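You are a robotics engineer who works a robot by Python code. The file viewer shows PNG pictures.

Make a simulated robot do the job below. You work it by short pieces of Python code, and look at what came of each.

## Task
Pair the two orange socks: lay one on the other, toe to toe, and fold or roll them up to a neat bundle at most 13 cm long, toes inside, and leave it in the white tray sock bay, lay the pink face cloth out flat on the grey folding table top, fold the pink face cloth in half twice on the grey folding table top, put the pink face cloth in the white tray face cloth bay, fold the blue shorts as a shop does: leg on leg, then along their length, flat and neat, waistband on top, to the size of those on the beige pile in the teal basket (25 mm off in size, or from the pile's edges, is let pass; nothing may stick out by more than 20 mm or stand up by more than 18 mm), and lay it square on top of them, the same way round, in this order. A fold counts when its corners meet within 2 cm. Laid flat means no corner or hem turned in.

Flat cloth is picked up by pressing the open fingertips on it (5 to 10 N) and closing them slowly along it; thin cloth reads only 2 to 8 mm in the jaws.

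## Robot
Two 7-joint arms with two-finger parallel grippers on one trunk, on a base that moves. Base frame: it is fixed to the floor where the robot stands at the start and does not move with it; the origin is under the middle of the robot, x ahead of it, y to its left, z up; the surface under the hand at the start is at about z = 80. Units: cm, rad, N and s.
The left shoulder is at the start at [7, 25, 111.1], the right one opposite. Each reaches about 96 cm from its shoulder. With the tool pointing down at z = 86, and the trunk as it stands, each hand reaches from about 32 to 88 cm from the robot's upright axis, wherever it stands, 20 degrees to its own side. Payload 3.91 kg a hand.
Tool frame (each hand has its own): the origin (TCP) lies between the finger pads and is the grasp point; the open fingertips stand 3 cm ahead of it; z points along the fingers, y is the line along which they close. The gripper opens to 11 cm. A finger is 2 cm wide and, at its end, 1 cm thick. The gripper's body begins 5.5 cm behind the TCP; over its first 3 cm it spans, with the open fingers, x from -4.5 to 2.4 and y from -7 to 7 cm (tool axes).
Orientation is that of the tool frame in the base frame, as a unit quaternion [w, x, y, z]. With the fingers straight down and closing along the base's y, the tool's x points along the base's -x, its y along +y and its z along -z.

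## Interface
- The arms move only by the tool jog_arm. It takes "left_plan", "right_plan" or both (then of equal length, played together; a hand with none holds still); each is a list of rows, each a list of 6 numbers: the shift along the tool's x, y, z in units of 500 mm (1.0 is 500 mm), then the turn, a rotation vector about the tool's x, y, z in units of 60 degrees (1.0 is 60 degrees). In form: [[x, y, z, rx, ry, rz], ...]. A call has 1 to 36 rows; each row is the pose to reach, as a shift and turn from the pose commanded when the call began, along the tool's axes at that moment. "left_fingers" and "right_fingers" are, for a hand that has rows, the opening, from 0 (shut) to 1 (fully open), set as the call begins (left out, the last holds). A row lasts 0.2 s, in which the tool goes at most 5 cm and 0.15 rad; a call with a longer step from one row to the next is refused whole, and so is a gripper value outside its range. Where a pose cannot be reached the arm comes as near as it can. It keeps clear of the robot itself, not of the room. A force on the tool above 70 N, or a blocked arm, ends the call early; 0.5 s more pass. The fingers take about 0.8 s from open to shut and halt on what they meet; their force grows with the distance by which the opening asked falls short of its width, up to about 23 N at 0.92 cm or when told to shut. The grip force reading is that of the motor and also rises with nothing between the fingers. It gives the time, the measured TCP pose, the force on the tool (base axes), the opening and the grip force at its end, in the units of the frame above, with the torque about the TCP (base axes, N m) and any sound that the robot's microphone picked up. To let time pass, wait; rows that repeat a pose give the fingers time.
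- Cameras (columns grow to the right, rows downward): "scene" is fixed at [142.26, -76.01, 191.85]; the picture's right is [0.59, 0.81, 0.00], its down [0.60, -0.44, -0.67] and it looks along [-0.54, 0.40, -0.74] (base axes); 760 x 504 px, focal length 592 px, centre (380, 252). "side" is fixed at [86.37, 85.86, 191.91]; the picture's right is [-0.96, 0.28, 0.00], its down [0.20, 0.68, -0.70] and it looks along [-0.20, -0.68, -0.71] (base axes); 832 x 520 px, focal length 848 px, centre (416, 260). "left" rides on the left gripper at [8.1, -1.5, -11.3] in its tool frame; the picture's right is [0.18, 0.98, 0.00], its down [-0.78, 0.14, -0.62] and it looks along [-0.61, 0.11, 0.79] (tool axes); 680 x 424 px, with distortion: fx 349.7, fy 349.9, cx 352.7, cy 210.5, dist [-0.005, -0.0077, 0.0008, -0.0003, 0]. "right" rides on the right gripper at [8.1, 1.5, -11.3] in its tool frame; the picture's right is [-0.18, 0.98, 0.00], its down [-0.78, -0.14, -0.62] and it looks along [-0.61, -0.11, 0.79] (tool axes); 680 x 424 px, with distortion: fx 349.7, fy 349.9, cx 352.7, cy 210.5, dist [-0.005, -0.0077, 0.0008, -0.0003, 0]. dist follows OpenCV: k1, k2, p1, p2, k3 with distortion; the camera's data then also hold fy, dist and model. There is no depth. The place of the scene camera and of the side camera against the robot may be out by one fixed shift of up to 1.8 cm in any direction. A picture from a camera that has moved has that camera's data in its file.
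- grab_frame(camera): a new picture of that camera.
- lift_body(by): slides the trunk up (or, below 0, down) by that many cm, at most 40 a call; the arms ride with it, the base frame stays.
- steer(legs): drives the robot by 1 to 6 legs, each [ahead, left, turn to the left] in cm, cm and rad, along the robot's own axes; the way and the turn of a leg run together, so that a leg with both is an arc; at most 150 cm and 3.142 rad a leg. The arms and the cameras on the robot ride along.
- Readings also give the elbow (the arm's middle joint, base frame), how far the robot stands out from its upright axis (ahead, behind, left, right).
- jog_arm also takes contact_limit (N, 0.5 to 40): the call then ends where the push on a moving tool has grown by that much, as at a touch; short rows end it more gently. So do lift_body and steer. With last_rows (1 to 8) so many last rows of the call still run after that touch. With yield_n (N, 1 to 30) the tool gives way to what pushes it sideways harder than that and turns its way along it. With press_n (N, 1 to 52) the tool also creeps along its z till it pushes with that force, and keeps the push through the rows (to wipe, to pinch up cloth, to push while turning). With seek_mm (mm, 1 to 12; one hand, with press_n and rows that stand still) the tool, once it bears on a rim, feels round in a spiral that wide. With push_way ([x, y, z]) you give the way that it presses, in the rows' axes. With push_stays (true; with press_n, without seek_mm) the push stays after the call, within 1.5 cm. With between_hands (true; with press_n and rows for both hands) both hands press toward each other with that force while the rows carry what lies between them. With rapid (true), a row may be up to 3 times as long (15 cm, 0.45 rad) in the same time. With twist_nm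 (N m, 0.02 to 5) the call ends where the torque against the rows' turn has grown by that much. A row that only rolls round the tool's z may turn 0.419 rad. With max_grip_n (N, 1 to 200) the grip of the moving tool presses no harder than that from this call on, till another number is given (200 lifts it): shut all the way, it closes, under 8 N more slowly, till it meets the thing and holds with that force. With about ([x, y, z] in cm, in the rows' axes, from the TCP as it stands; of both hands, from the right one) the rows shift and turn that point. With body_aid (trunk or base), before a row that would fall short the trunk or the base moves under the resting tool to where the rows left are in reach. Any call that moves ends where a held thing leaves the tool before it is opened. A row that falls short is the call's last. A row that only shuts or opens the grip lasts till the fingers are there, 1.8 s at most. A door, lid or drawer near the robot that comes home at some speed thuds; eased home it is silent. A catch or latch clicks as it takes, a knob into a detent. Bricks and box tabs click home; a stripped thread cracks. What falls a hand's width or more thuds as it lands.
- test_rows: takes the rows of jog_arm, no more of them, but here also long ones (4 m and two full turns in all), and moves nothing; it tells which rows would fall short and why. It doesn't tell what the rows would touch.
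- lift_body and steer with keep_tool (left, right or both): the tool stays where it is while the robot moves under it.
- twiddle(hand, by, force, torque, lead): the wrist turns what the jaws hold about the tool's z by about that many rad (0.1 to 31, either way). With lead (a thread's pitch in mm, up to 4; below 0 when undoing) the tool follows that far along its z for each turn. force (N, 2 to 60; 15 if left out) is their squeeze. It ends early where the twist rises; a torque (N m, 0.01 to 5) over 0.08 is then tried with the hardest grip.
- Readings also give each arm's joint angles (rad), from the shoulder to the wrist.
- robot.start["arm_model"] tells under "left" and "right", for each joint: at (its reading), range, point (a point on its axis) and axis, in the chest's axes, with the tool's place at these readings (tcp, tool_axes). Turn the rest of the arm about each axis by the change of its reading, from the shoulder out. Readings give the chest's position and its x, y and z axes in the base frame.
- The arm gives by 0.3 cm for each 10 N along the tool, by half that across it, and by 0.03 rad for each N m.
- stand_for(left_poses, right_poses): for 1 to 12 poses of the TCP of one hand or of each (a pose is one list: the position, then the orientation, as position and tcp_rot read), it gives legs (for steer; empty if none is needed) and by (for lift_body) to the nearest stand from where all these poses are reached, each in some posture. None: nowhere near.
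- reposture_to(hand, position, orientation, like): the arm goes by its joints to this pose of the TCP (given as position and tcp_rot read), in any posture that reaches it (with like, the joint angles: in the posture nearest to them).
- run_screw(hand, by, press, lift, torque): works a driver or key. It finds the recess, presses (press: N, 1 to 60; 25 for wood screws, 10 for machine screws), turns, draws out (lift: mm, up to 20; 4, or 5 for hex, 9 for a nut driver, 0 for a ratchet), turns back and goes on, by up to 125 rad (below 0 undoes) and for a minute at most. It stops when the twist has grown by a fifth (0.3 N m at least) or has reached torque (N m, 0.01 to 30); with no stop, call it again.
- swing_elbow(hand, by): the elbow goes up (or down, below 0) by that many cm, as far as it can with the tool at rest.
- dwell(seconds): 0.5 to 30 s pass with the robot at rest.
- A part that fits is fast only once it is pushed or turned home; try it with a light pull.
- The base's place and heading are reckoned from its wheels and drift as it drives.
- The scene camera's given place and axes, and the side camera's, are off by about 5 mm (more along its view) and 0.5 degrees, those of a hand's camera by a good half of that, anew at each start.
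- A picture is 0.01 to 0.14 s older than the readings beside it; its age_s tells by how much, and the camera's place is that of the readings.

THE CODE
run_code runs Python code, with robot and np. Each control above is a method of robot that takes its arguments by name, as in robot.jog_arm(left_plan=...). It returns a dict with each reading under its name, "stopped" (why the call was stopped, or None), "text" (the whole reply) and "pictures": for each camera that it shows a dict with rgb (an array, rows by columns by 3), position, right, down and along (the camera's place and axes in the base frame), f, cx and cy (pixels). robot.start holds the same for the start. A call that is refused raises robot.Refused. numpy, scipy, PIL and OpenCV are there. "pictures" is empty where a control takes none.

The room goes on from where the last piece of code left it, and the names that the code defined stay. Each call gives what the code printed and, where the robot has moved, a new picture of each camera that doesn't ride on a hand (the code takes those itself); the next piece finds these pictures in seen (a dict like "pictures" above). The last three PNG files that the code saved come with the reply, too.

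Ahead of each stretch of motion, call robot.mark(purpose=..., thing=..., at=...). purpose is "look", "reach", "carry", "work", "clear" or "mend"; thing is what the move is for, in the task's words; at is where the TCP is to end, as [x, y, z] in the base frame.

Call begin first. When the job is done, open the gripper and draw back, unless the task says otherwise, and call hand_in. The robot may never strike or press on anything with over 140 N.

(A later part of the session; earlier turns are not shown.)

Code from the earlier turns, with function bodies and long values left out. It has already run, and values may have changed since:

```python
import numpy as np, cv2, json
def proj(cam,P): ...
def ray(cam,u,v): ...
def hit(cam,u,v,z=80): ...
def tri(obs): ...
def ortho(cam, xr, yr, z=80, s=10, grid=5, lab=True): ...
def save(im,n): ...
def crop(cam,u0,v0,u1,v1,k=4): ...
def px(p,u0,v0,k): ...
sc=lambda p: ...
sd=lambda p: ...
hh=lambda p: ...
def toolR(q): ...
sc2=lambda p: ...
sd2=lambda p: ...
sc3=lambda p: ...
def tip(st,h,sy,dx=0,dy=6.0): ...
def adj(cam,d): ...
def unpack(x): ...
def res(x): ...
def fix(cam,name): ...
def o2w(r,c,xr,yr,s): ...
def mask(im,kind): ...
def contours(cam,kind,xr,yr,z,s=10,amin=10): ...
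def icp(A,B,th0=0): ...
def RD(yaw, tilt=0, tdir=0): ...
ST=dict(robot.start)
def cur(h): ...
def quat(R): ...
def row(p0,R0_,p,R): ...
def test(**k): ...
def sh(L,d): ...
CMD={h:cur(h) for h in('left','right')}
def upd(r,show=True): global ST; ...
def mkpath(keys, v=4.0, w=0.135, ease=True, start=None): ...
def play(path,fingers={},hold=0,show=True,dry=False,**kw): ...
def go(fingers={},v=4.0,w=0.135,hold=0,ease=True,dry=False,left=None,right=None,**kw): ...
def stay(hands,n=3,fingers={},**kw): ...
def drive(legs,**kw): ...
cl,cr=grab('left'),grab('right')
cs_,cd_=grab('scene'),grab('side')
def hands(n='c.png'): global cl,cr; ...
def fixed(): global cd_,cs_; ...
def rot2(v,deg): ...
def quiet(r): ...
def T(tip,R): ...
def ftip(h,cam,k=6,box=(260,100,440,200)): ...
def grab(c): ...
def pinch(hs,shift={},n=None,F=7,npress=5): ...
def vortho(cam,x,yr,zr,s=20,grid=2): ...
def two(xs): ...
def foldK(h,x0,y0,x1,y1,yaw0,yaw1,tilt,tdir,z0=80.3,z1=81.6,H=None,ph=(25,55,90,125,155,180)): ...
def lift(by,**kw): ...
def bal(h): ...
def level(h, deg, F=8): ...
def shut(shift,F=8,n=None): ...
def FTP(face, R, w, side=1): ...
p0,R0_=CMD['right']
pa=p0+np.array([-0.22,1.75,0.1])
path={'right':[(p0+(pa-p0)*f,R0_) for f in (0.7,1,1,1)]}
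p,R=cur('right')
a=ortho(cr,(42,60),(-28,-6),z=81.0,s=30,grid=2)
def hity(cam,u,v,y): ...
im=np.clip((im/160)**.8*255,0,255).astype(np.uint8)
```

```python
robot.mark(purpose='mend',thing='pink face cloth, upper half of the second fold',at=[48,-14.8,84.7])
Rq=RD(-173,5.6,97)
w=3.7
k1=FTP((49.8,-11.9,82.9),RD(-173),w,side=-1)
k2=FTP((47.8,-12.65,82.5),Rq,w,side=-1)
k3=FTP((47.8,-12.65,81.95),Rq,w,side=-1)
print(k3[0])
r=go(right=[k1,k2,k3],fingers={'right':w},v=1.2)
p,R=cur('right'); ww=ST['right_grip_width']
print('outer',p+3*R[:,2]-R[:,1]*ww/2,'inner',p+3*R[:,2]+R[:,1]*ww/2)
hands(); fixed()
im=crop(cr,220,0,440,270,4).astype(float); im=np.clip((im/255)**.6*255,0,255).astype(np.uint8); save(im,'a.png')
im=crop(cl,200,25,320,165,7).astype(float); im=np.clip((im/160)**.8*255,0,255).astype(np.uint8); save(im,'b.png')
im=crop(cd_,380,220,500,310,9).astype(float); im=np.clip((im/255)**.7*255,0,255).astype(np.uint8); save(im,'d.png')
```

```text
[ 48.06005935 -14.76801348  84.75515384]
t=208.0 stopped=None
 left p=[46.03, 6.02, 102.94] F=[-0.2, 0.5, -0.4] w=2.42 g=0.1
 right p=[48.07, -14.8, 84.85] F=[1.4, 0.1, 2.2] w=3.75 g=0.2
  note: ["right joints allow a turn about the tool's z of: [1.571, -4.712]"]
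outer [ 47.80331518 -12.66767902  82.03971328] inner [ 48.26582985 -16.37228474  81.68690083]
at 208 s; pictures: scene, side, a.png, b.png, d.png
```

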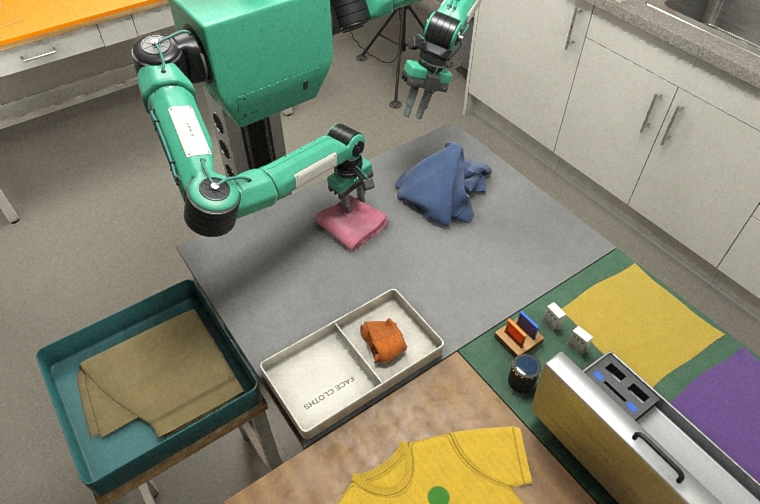

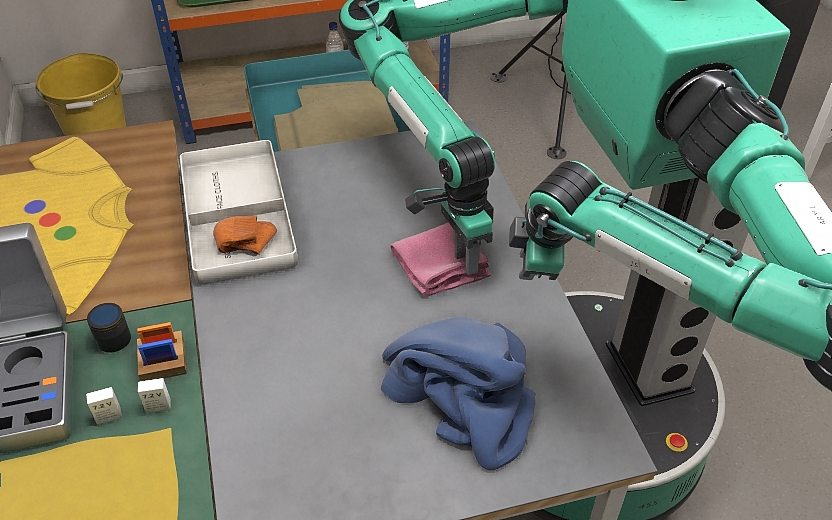

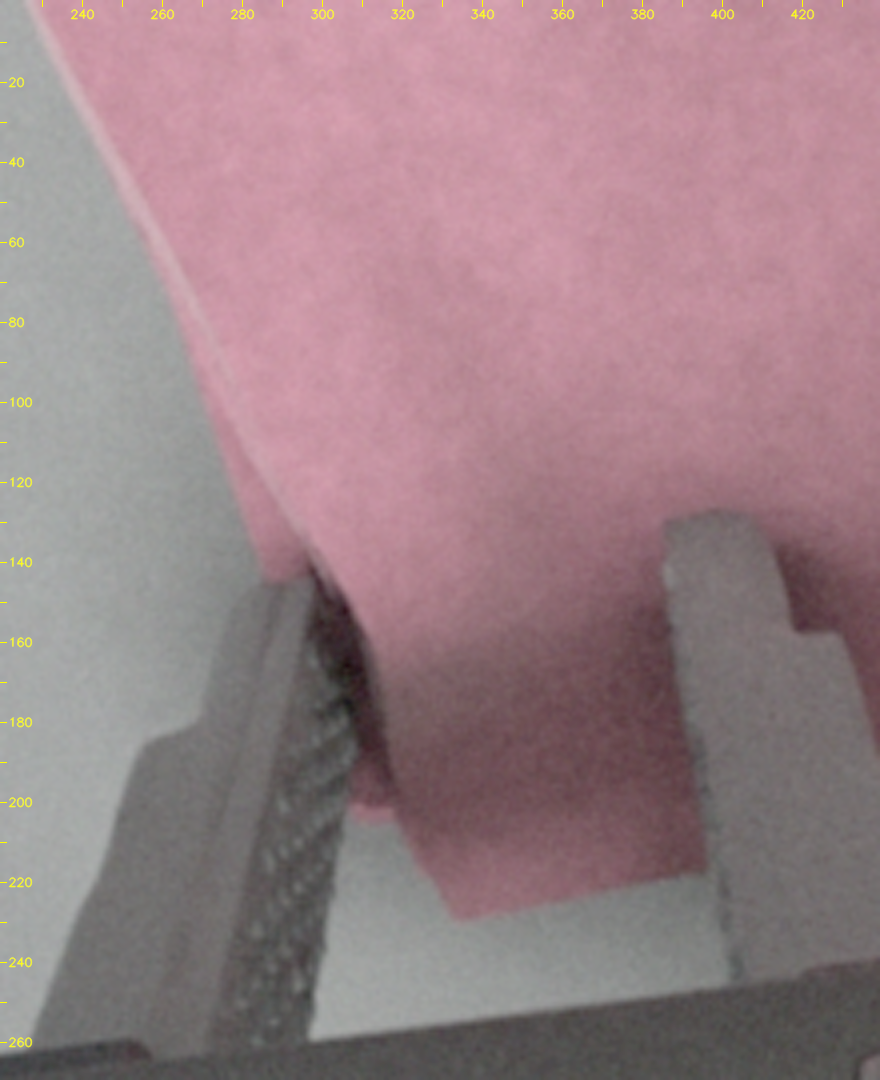

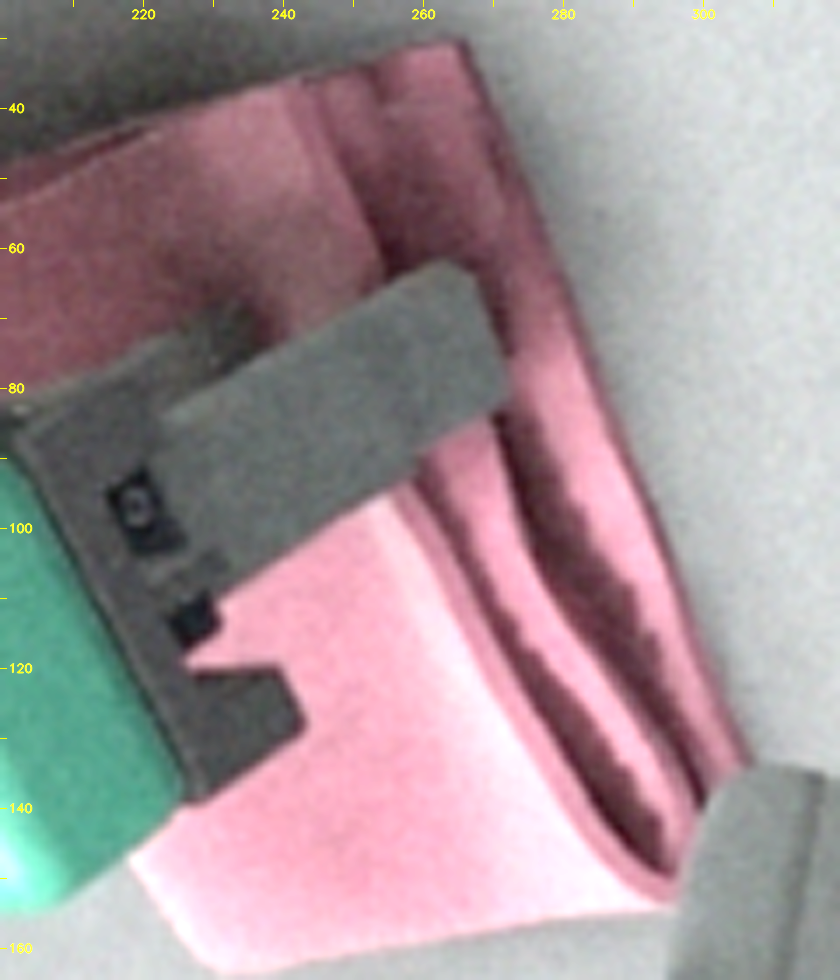

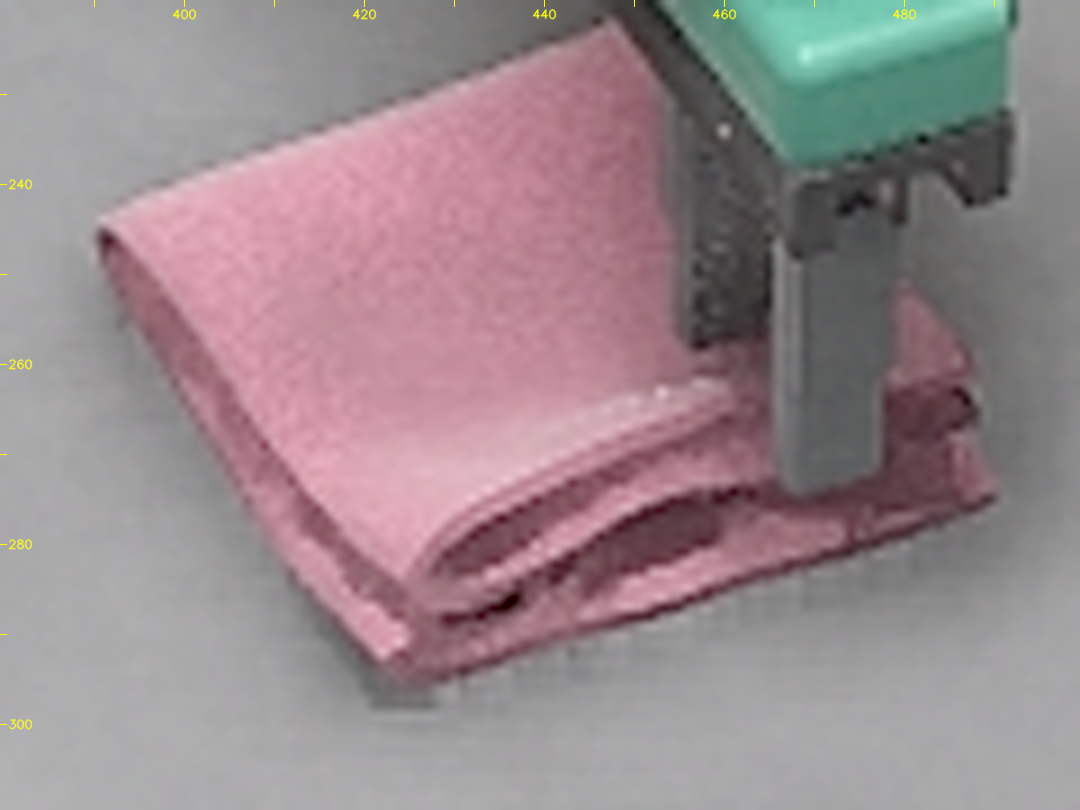

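```python
Rq=RD(-173,2.6,97)
w=4.6
k=FTP((48.27,-16.37,81.62),Rq,w,side=1)
r=play({'right':[k]*3},fingers={'right':w})
p,R=cur('right'); ww=ST['right_grip_width']
print('outer',p+3*R[:,2]-R[:,1]*ww/2,'inner',p+3*R[:,2]+R[:,1]*ww/2)
def look3():
    hands(); fixed()
    im=crop(cr,220,0,440,270,4).astype(float); im=np.clip((im/255)**.6*255,0,255).astype(np.uint8); save(im,'a.png')
    im=crop(cl,200,15,320,165,7).astype(float); im=np.clip((im/190)**.8*255,0,255).astype(np.uint8); save(im,'b.png')
    im=crop(cd_,380,210,510,310,9).astype(float); im=np.clip((im/255)**.7*255,0,255).astype(np.uint8); save(im,'d.png')
look3()
```

```text
t=208.8 stopped=None
 left p=[46.01, 5.95, 102.97] F=[-0.2, 0.3, 0.1] w=2.42 g=0.0
 right p=[47.92, -14.31, 84.8] F=[-0.2, 0.3, 1.8] w=4.62 g=0.0
  note: ["right joints allow a turn about the tool's z of: [1.571, -4.712]"]
outer [ 47.62051675 -11.89445131  81.89973548] inner [ 48.19189125 -16.47486939  81.70556699]
at 209 s; pictures: scene, side, a.png, b.png, d.png
```

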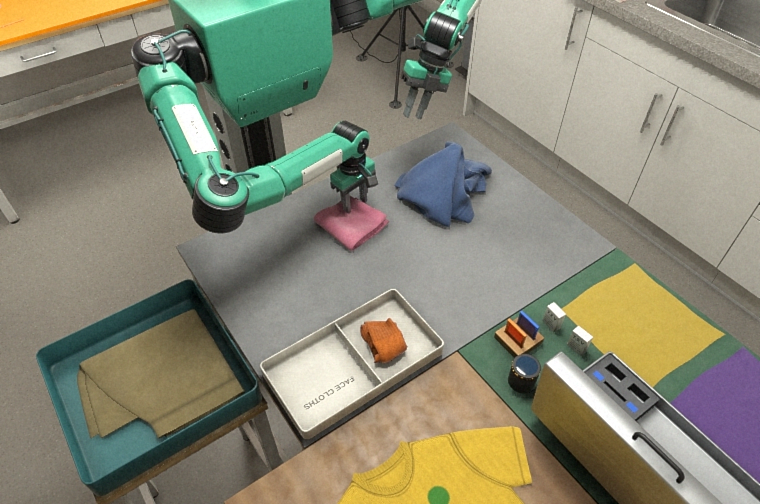

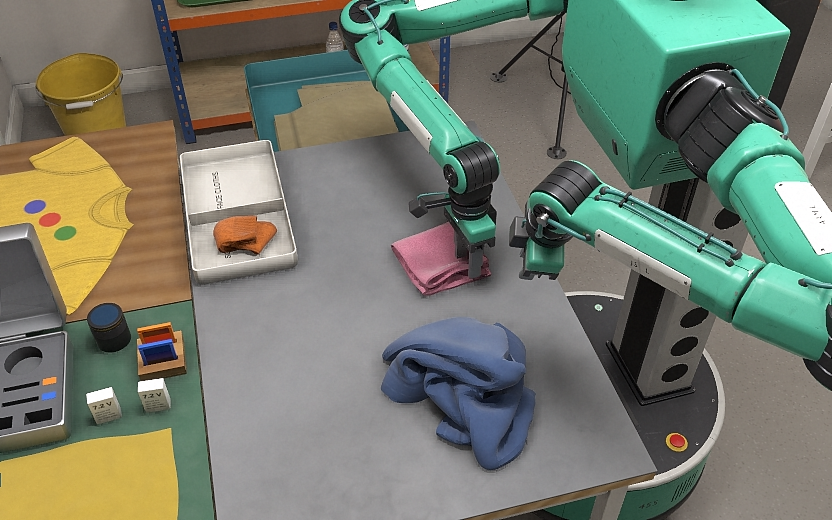

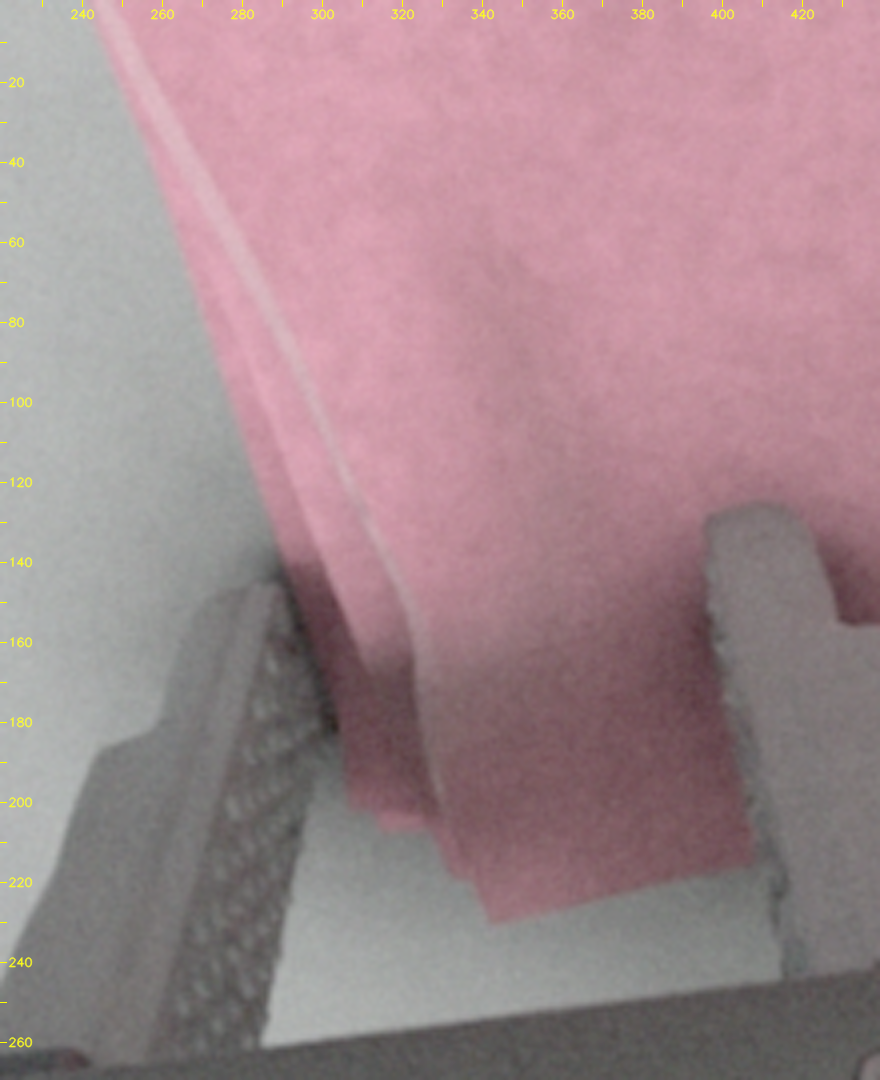

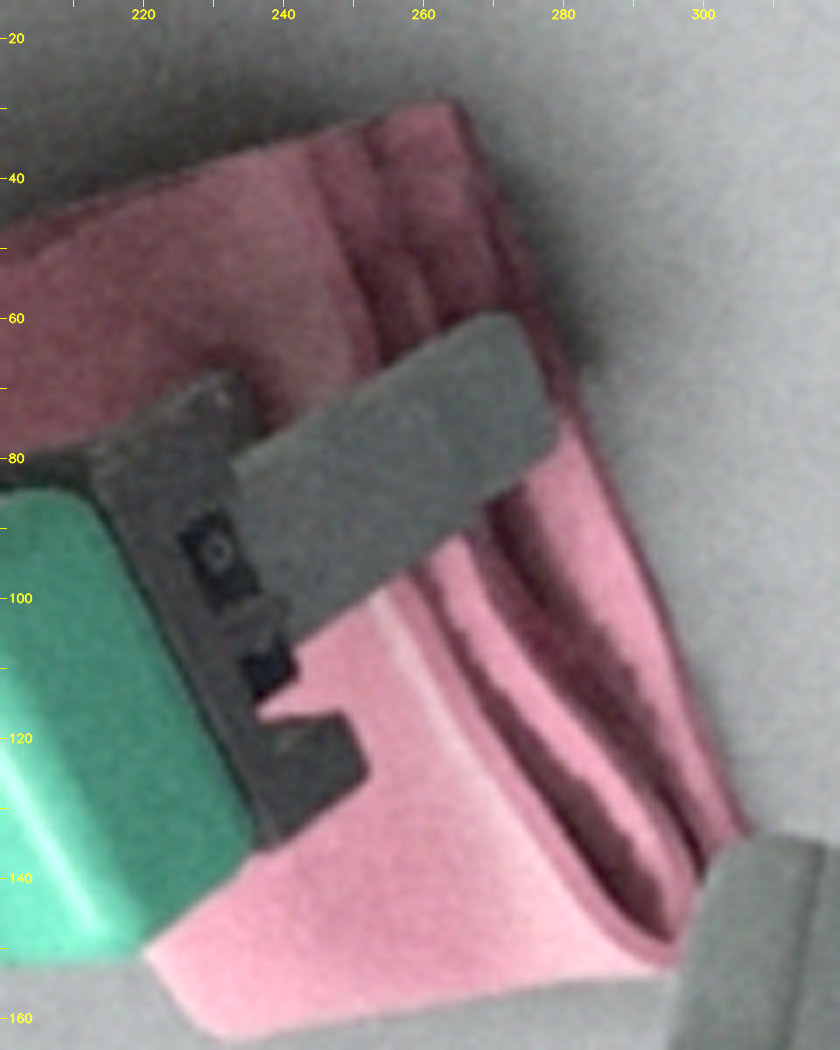

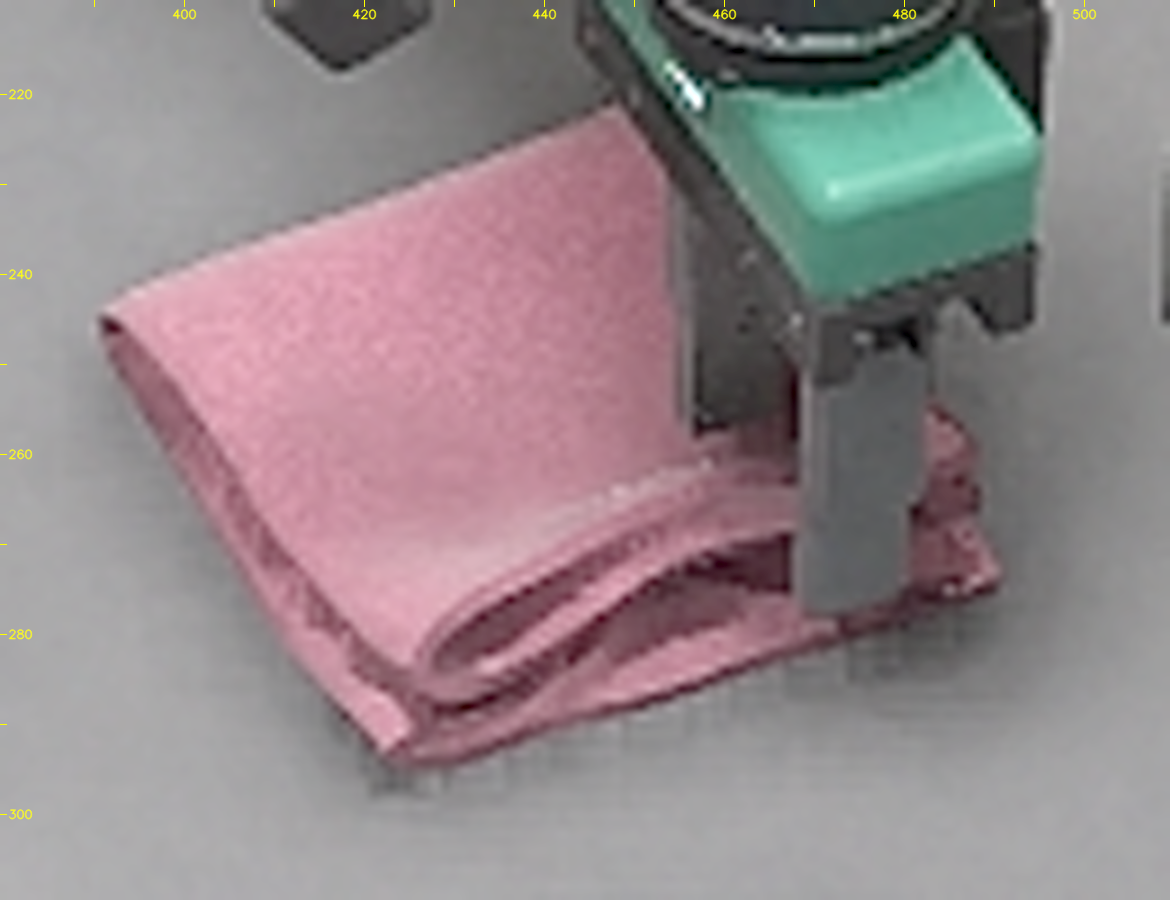

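```python
r=shut(dict(right=np.array([0.22,-1.85,0])),F=2.5)
p,R=cur('right'); ww=ST['right_grip_width']
print('outer',p+3*R[:,2]-R[:,1]*ww/2,'inner',p+3*R[:,2]+R[:,1]*ww/2)
look3()
```

```text
t=212.3 stopped=None
 left p=[46.0, 6.0, 102.96] F=[-0.4, 0.2, -0.2] w=2.42 g=0.0
 right p=[48.24, -16.08, 84.77] F=[0.0, 0.0, 2.4] w=1.2 g=7.1
  note: ["right joints allow a turn about the tool's z of: [1.571, -4.712]"]
outer [ 48.14007818 -15.3605456   81.79806444] inner [ 48.28838518 -16.55026466  81.74733395]
at 212 s; pictures: scene, side, a.png, b.png, d.png
```

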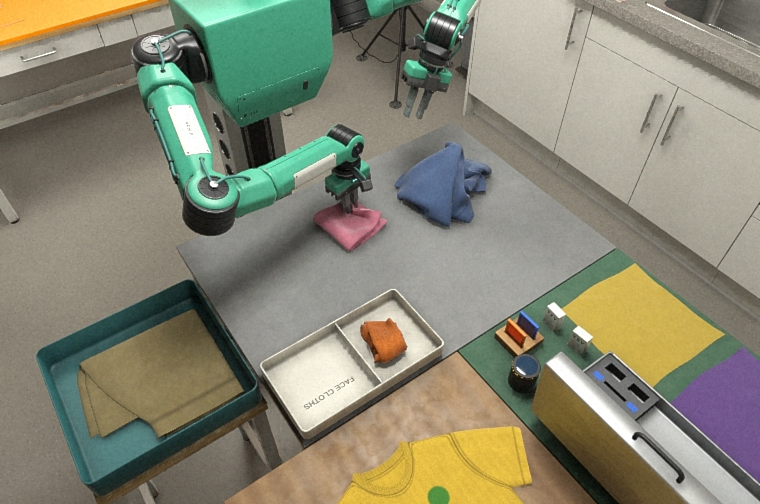

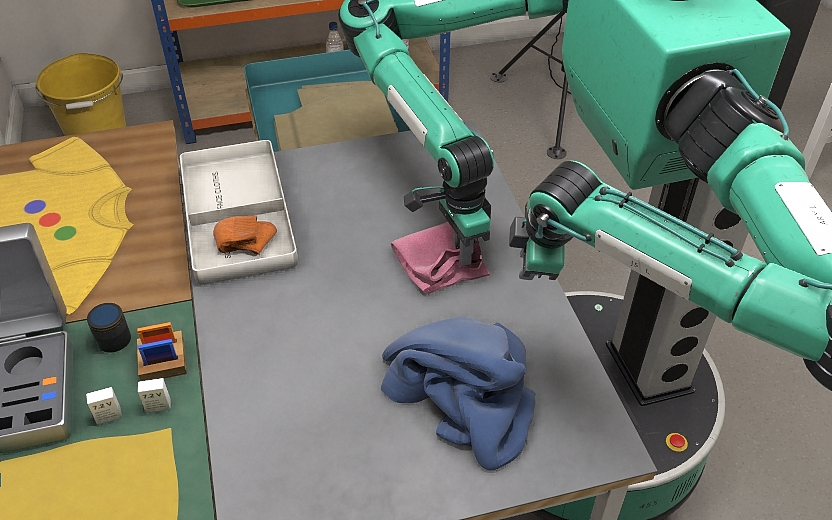

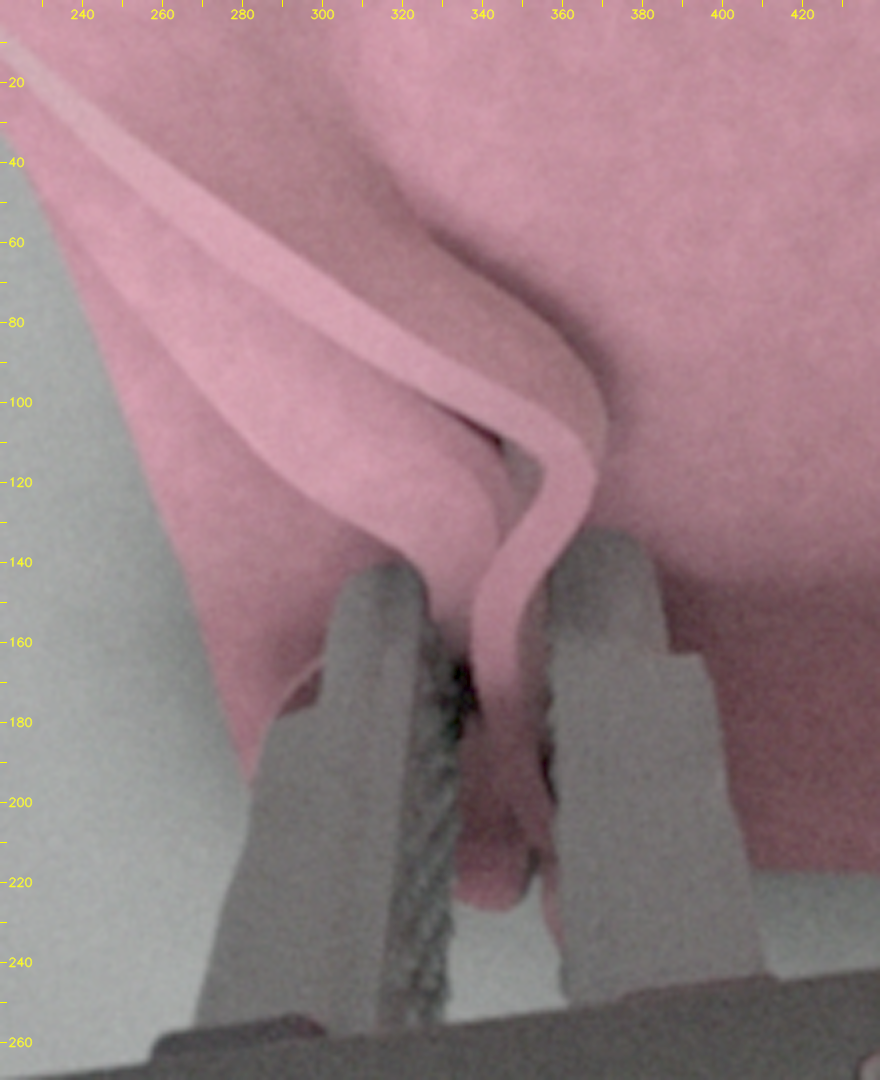

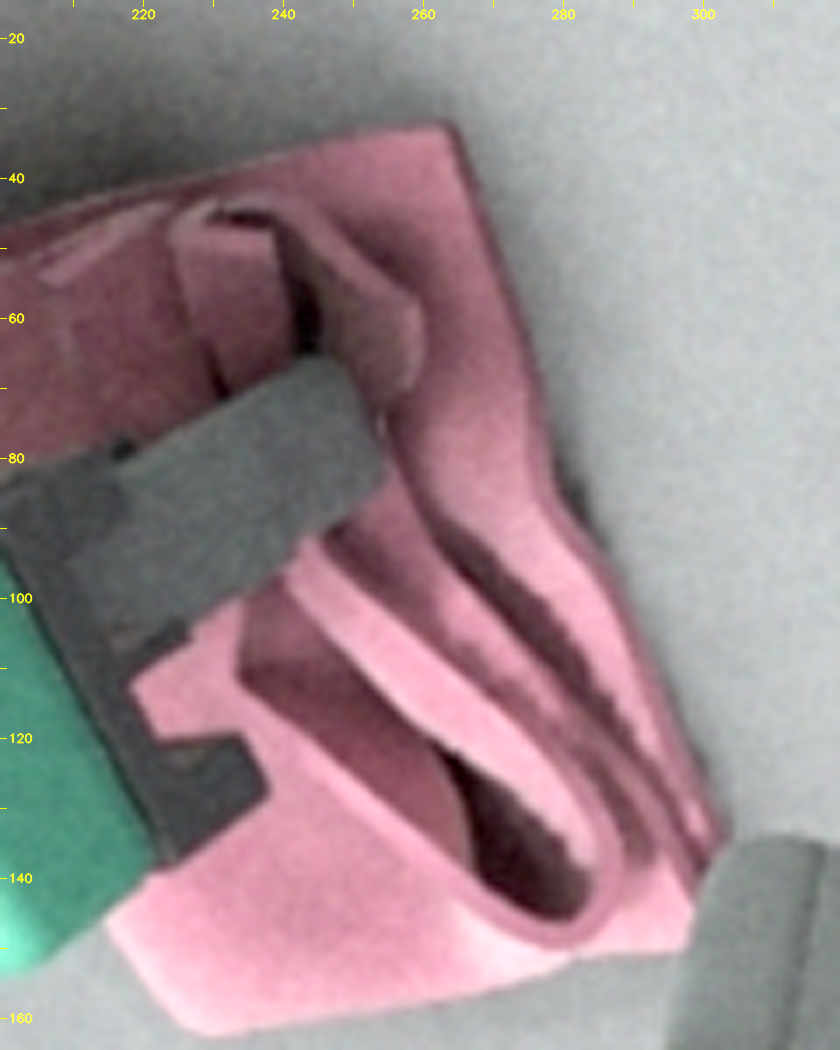

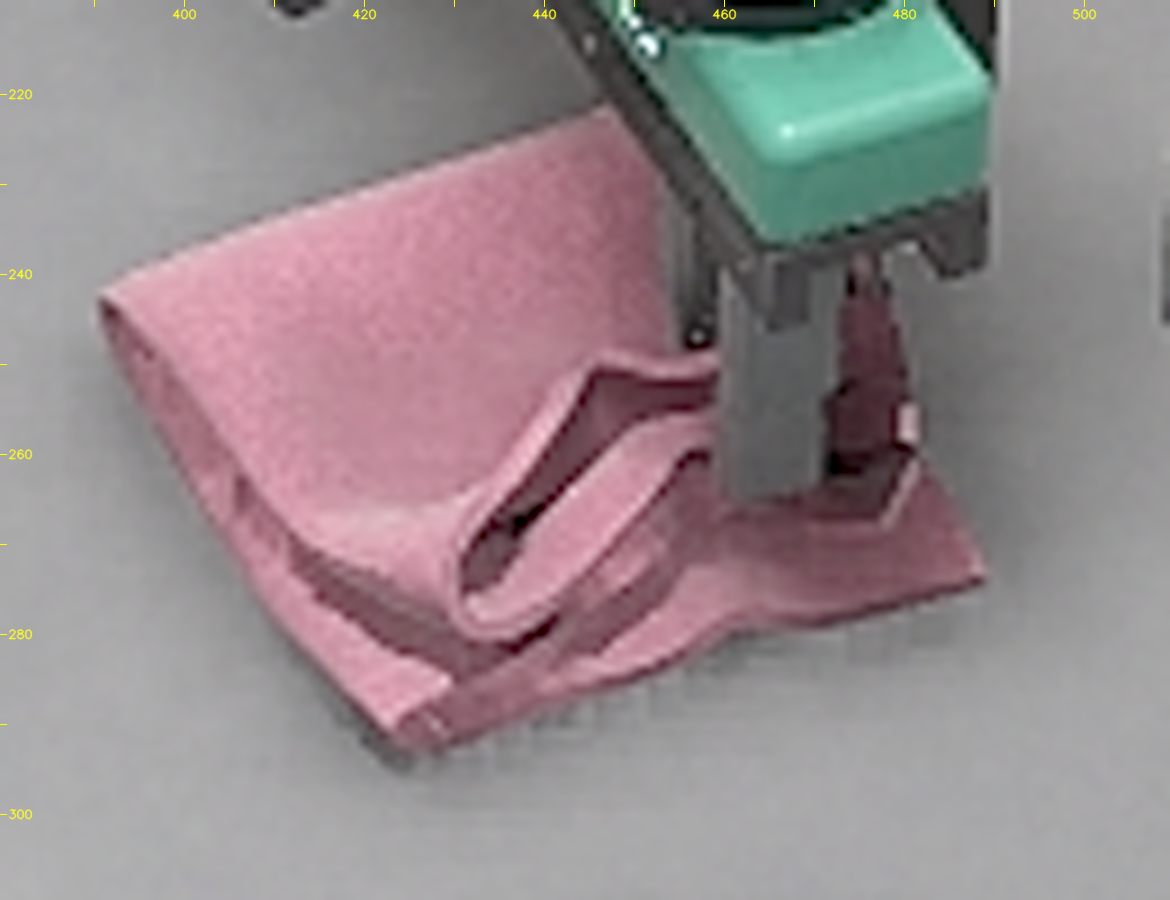

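```python
Rv=RD(-173)
r=go(right=[T((48.2,-16.3,83.5),Rv),T((48.3,-17.3,86.0),Rv)],v=1.5)
look3()
save(crop(cl,150,0,340,180,5),'b.png')
```

```text
t=213.6 stopped=None
 left p=[46.02, 6.0, 102.96] F=[-0.2, 0.4, -0.4] w=2.42 g=0.1
 right p=[48.25, -17.28, 88.9] F=[0.5, 0.2, -0.4] w=1.0 g=6.0
  note: ["right joints allow a turn about the tool's z of: [1.396, -4.712]"]
at 214 s; pictures: scene, side, a.png, d.png, b.png
```

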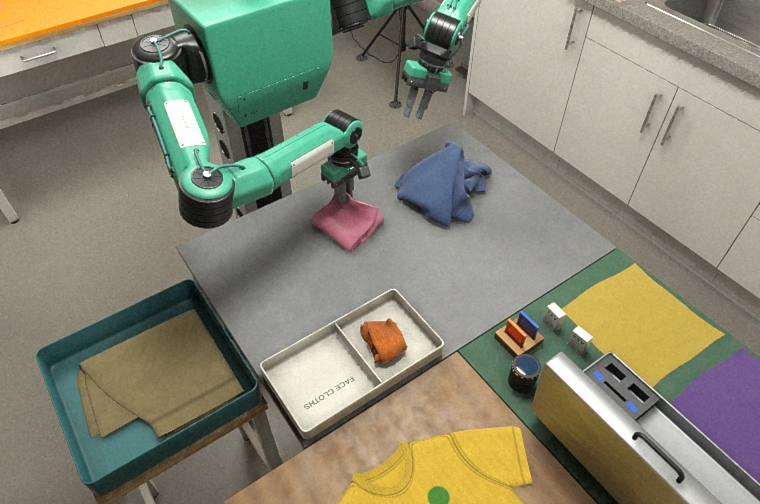

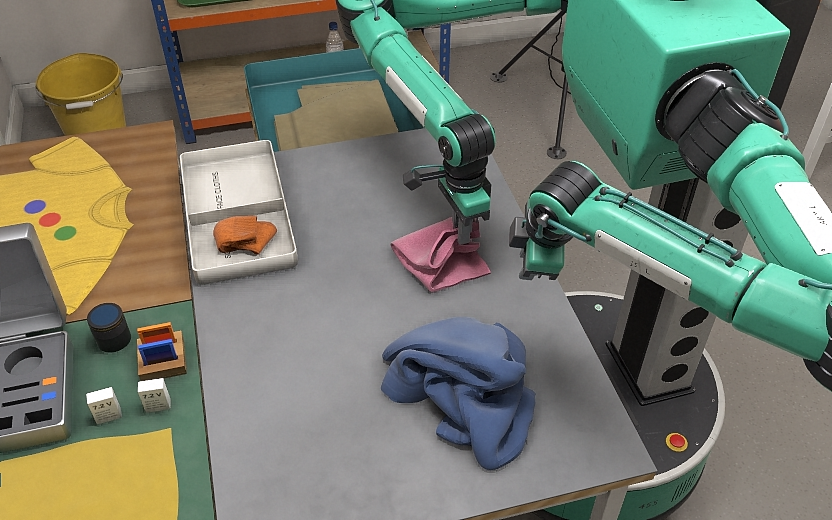

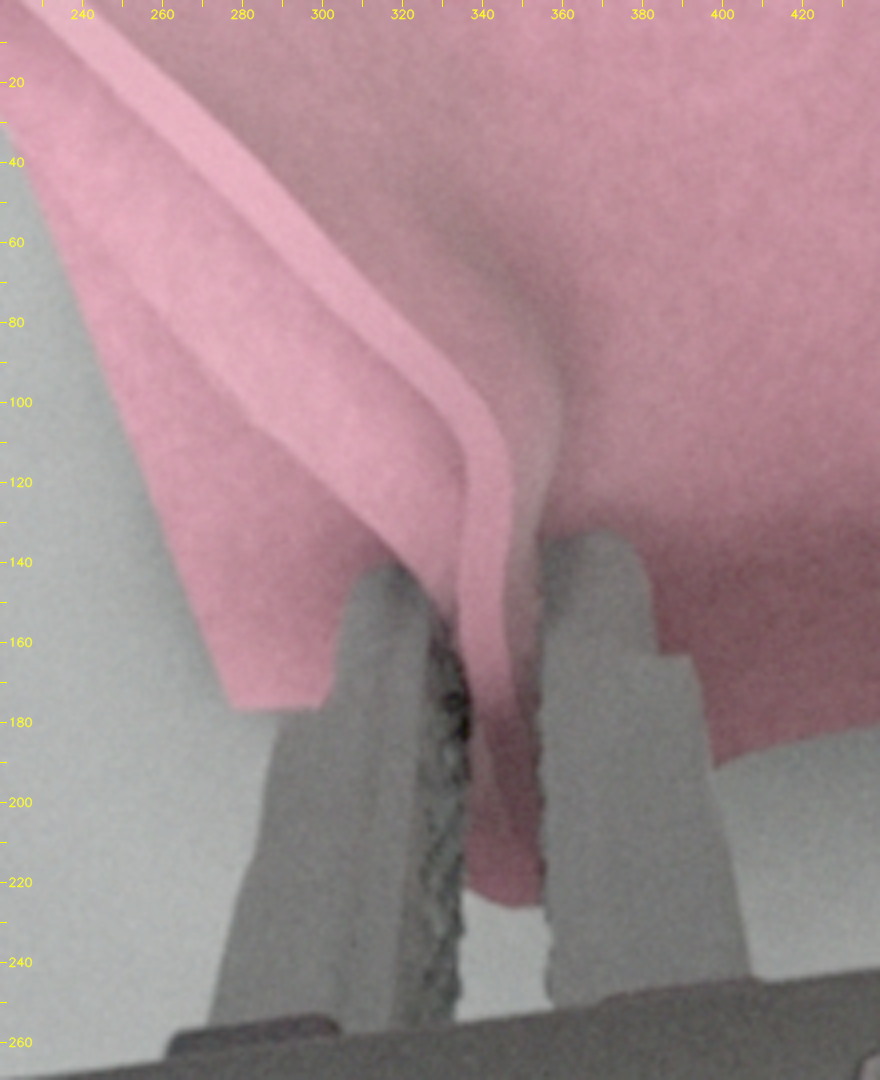

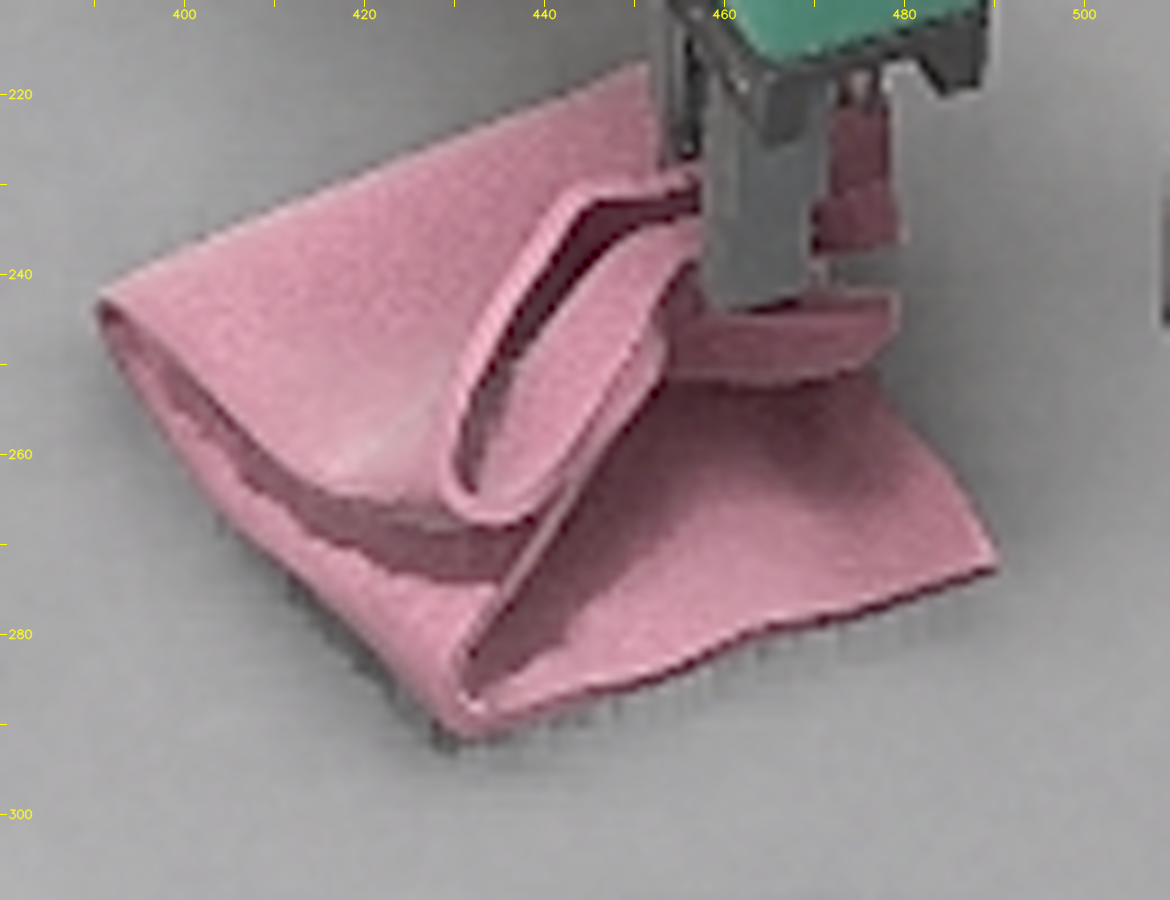

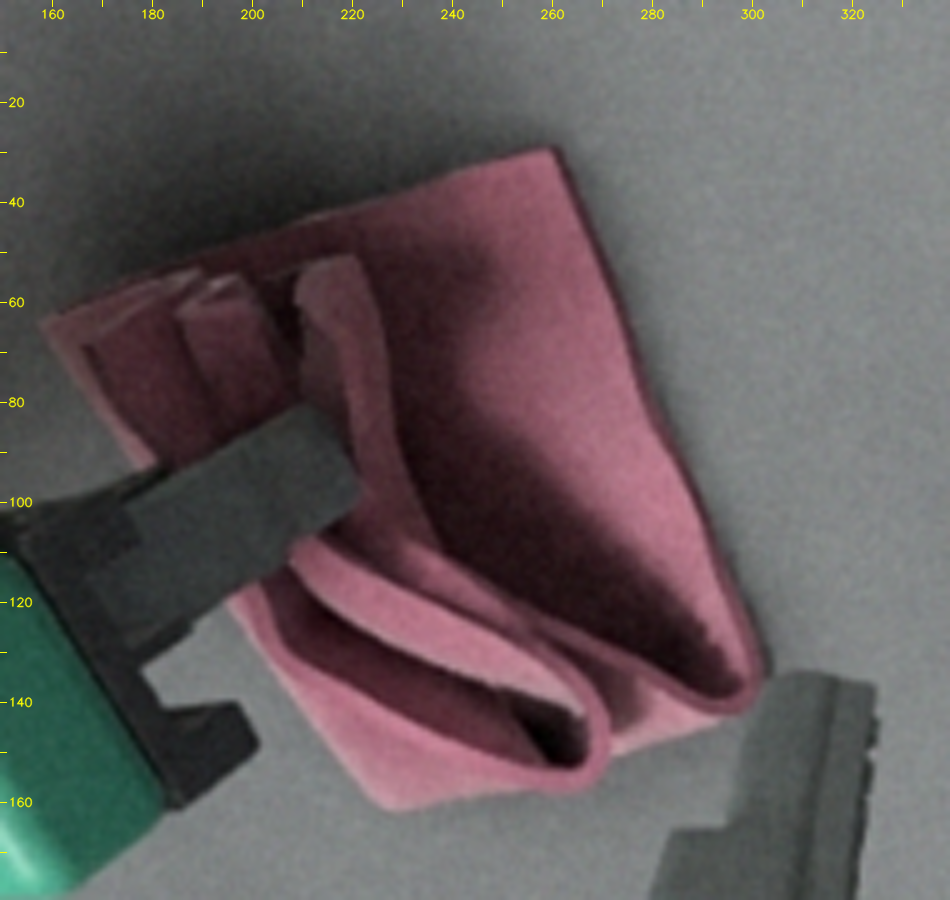

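```python
print('lower tube',tri([(cl,297,141),(cd_,431,289)]), hit(cl,300,138,80.4), hit(cd_,431,290,80.4))
print('upper tube',tri([(cl,266,152),(cd_,431,266)]))
print('L1 corner',hit(cl,260,30,80.2),hit(cd_,490,272,80.2))
print('L2 corner',tri([(cl,220,51),(cd_,478,246)]))
save(ortho(cr,(42,62),(-28,-6),z=80.5,s=30,grid=2),'a.png')
save(crop(cs_,305,175,400,260,10),'b.png')
save(ortho(cd_,(40,72),(-30,10),z=80.5,s=20,grid=2),'d.png')
```

```text
lower tube (array([ 55.64932775, -11.65556275,  81.07775831]), [0.27, 0.27]) [ 55.73833102 -11.93155048  80.4       ] [ 55.54173898 -11.66318704  80.4       ]
upper tube (array([ 55.10227851, -13.53489265,  84.83362509]), [0.24, 0.24])
L1 corner [ 43.55216724 -13.08899685  80.2       ] [ 43.94828247 -13.15235479  80.2       ]
L2 corner (array([ 44.72580813, -17.71096965,  82.31223158]), [0.28, 0.28])
at 214 s; pictures: a.png, b.png, d.png
```

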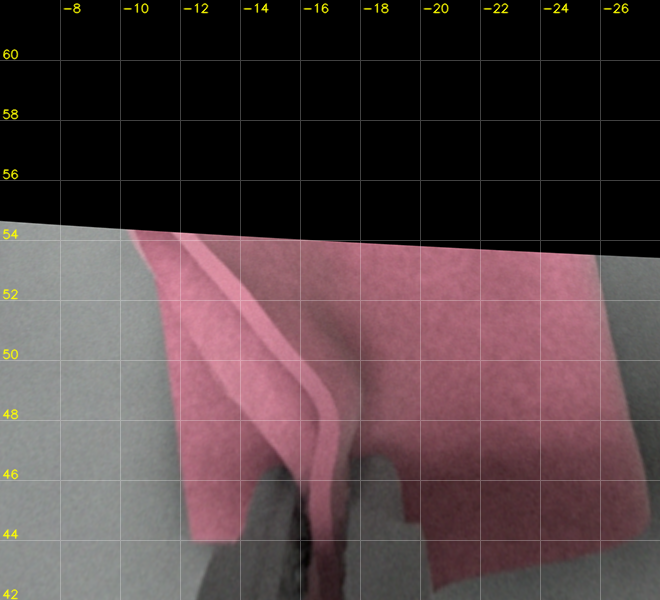

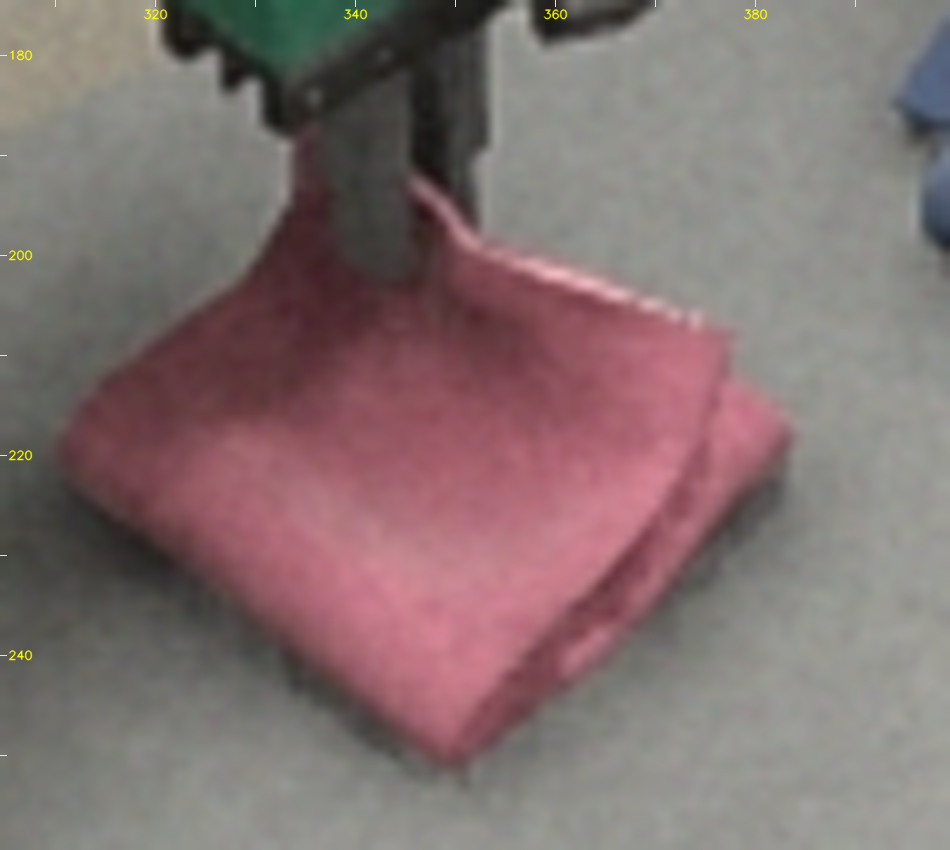

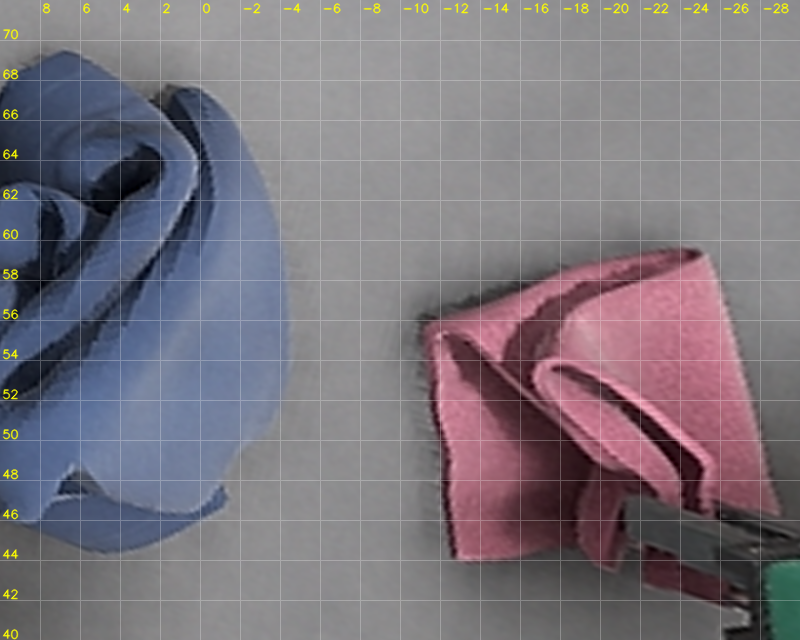

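```python
robot.mark(purpose='mend',thing='pink face cloth, hold the lower half down',at=[56,-12.3,83.7])
Rl=RD(-20,30,-130); Rr=RD(-173,14,97)
tipL=np.array([55.1,-13.4,81.15])
L=[T((55,-1,96),RD(-20,27,-115)),T(tipL-6*Rl[:,2]+np.array([0.5,0.8,0]),Rl),T(tipL-1.6*Rl[:,2],Rl)]
pr=CMD['right'][0]+3*CMD['right'][1][:,2]
Rk=[T(pr,RD(-173,7,97)),T(pr,Rr),T(pr,Rr)]
print(test(left=L,right=Rk))
r=go(left=L,right=Rk,fingers={'left':0},v=3)
hands(); fixed()
save(crop(cd_,350,150,560,330,5),'d.png'); save(crop(cs_,280,110,440,260,6),'b.png')
```

```text
every row is in reach
{'stopped': None, 'text': 'every row is in reach', 'every row is in reach': '', 'pictures': {}}
t=216.9 stopped=None
 left p=[56.54, -11.68, 85.11] F=[-0.3, 0.2, -0.5] w=0.0 g=17.2
 right p=[48.4, -18.08, 88.83] F=[-0.1, -0.4, 0.0] w=0.82 g=10.9
  note: ["left joints allow a turn about the tool's z of: [3.665, -2.793]", "right joints allow a turn about the tool's z of: [1.396, -4.712]"]
at 217 s; pictures: scene, side, c.png, d.png, b.png
```

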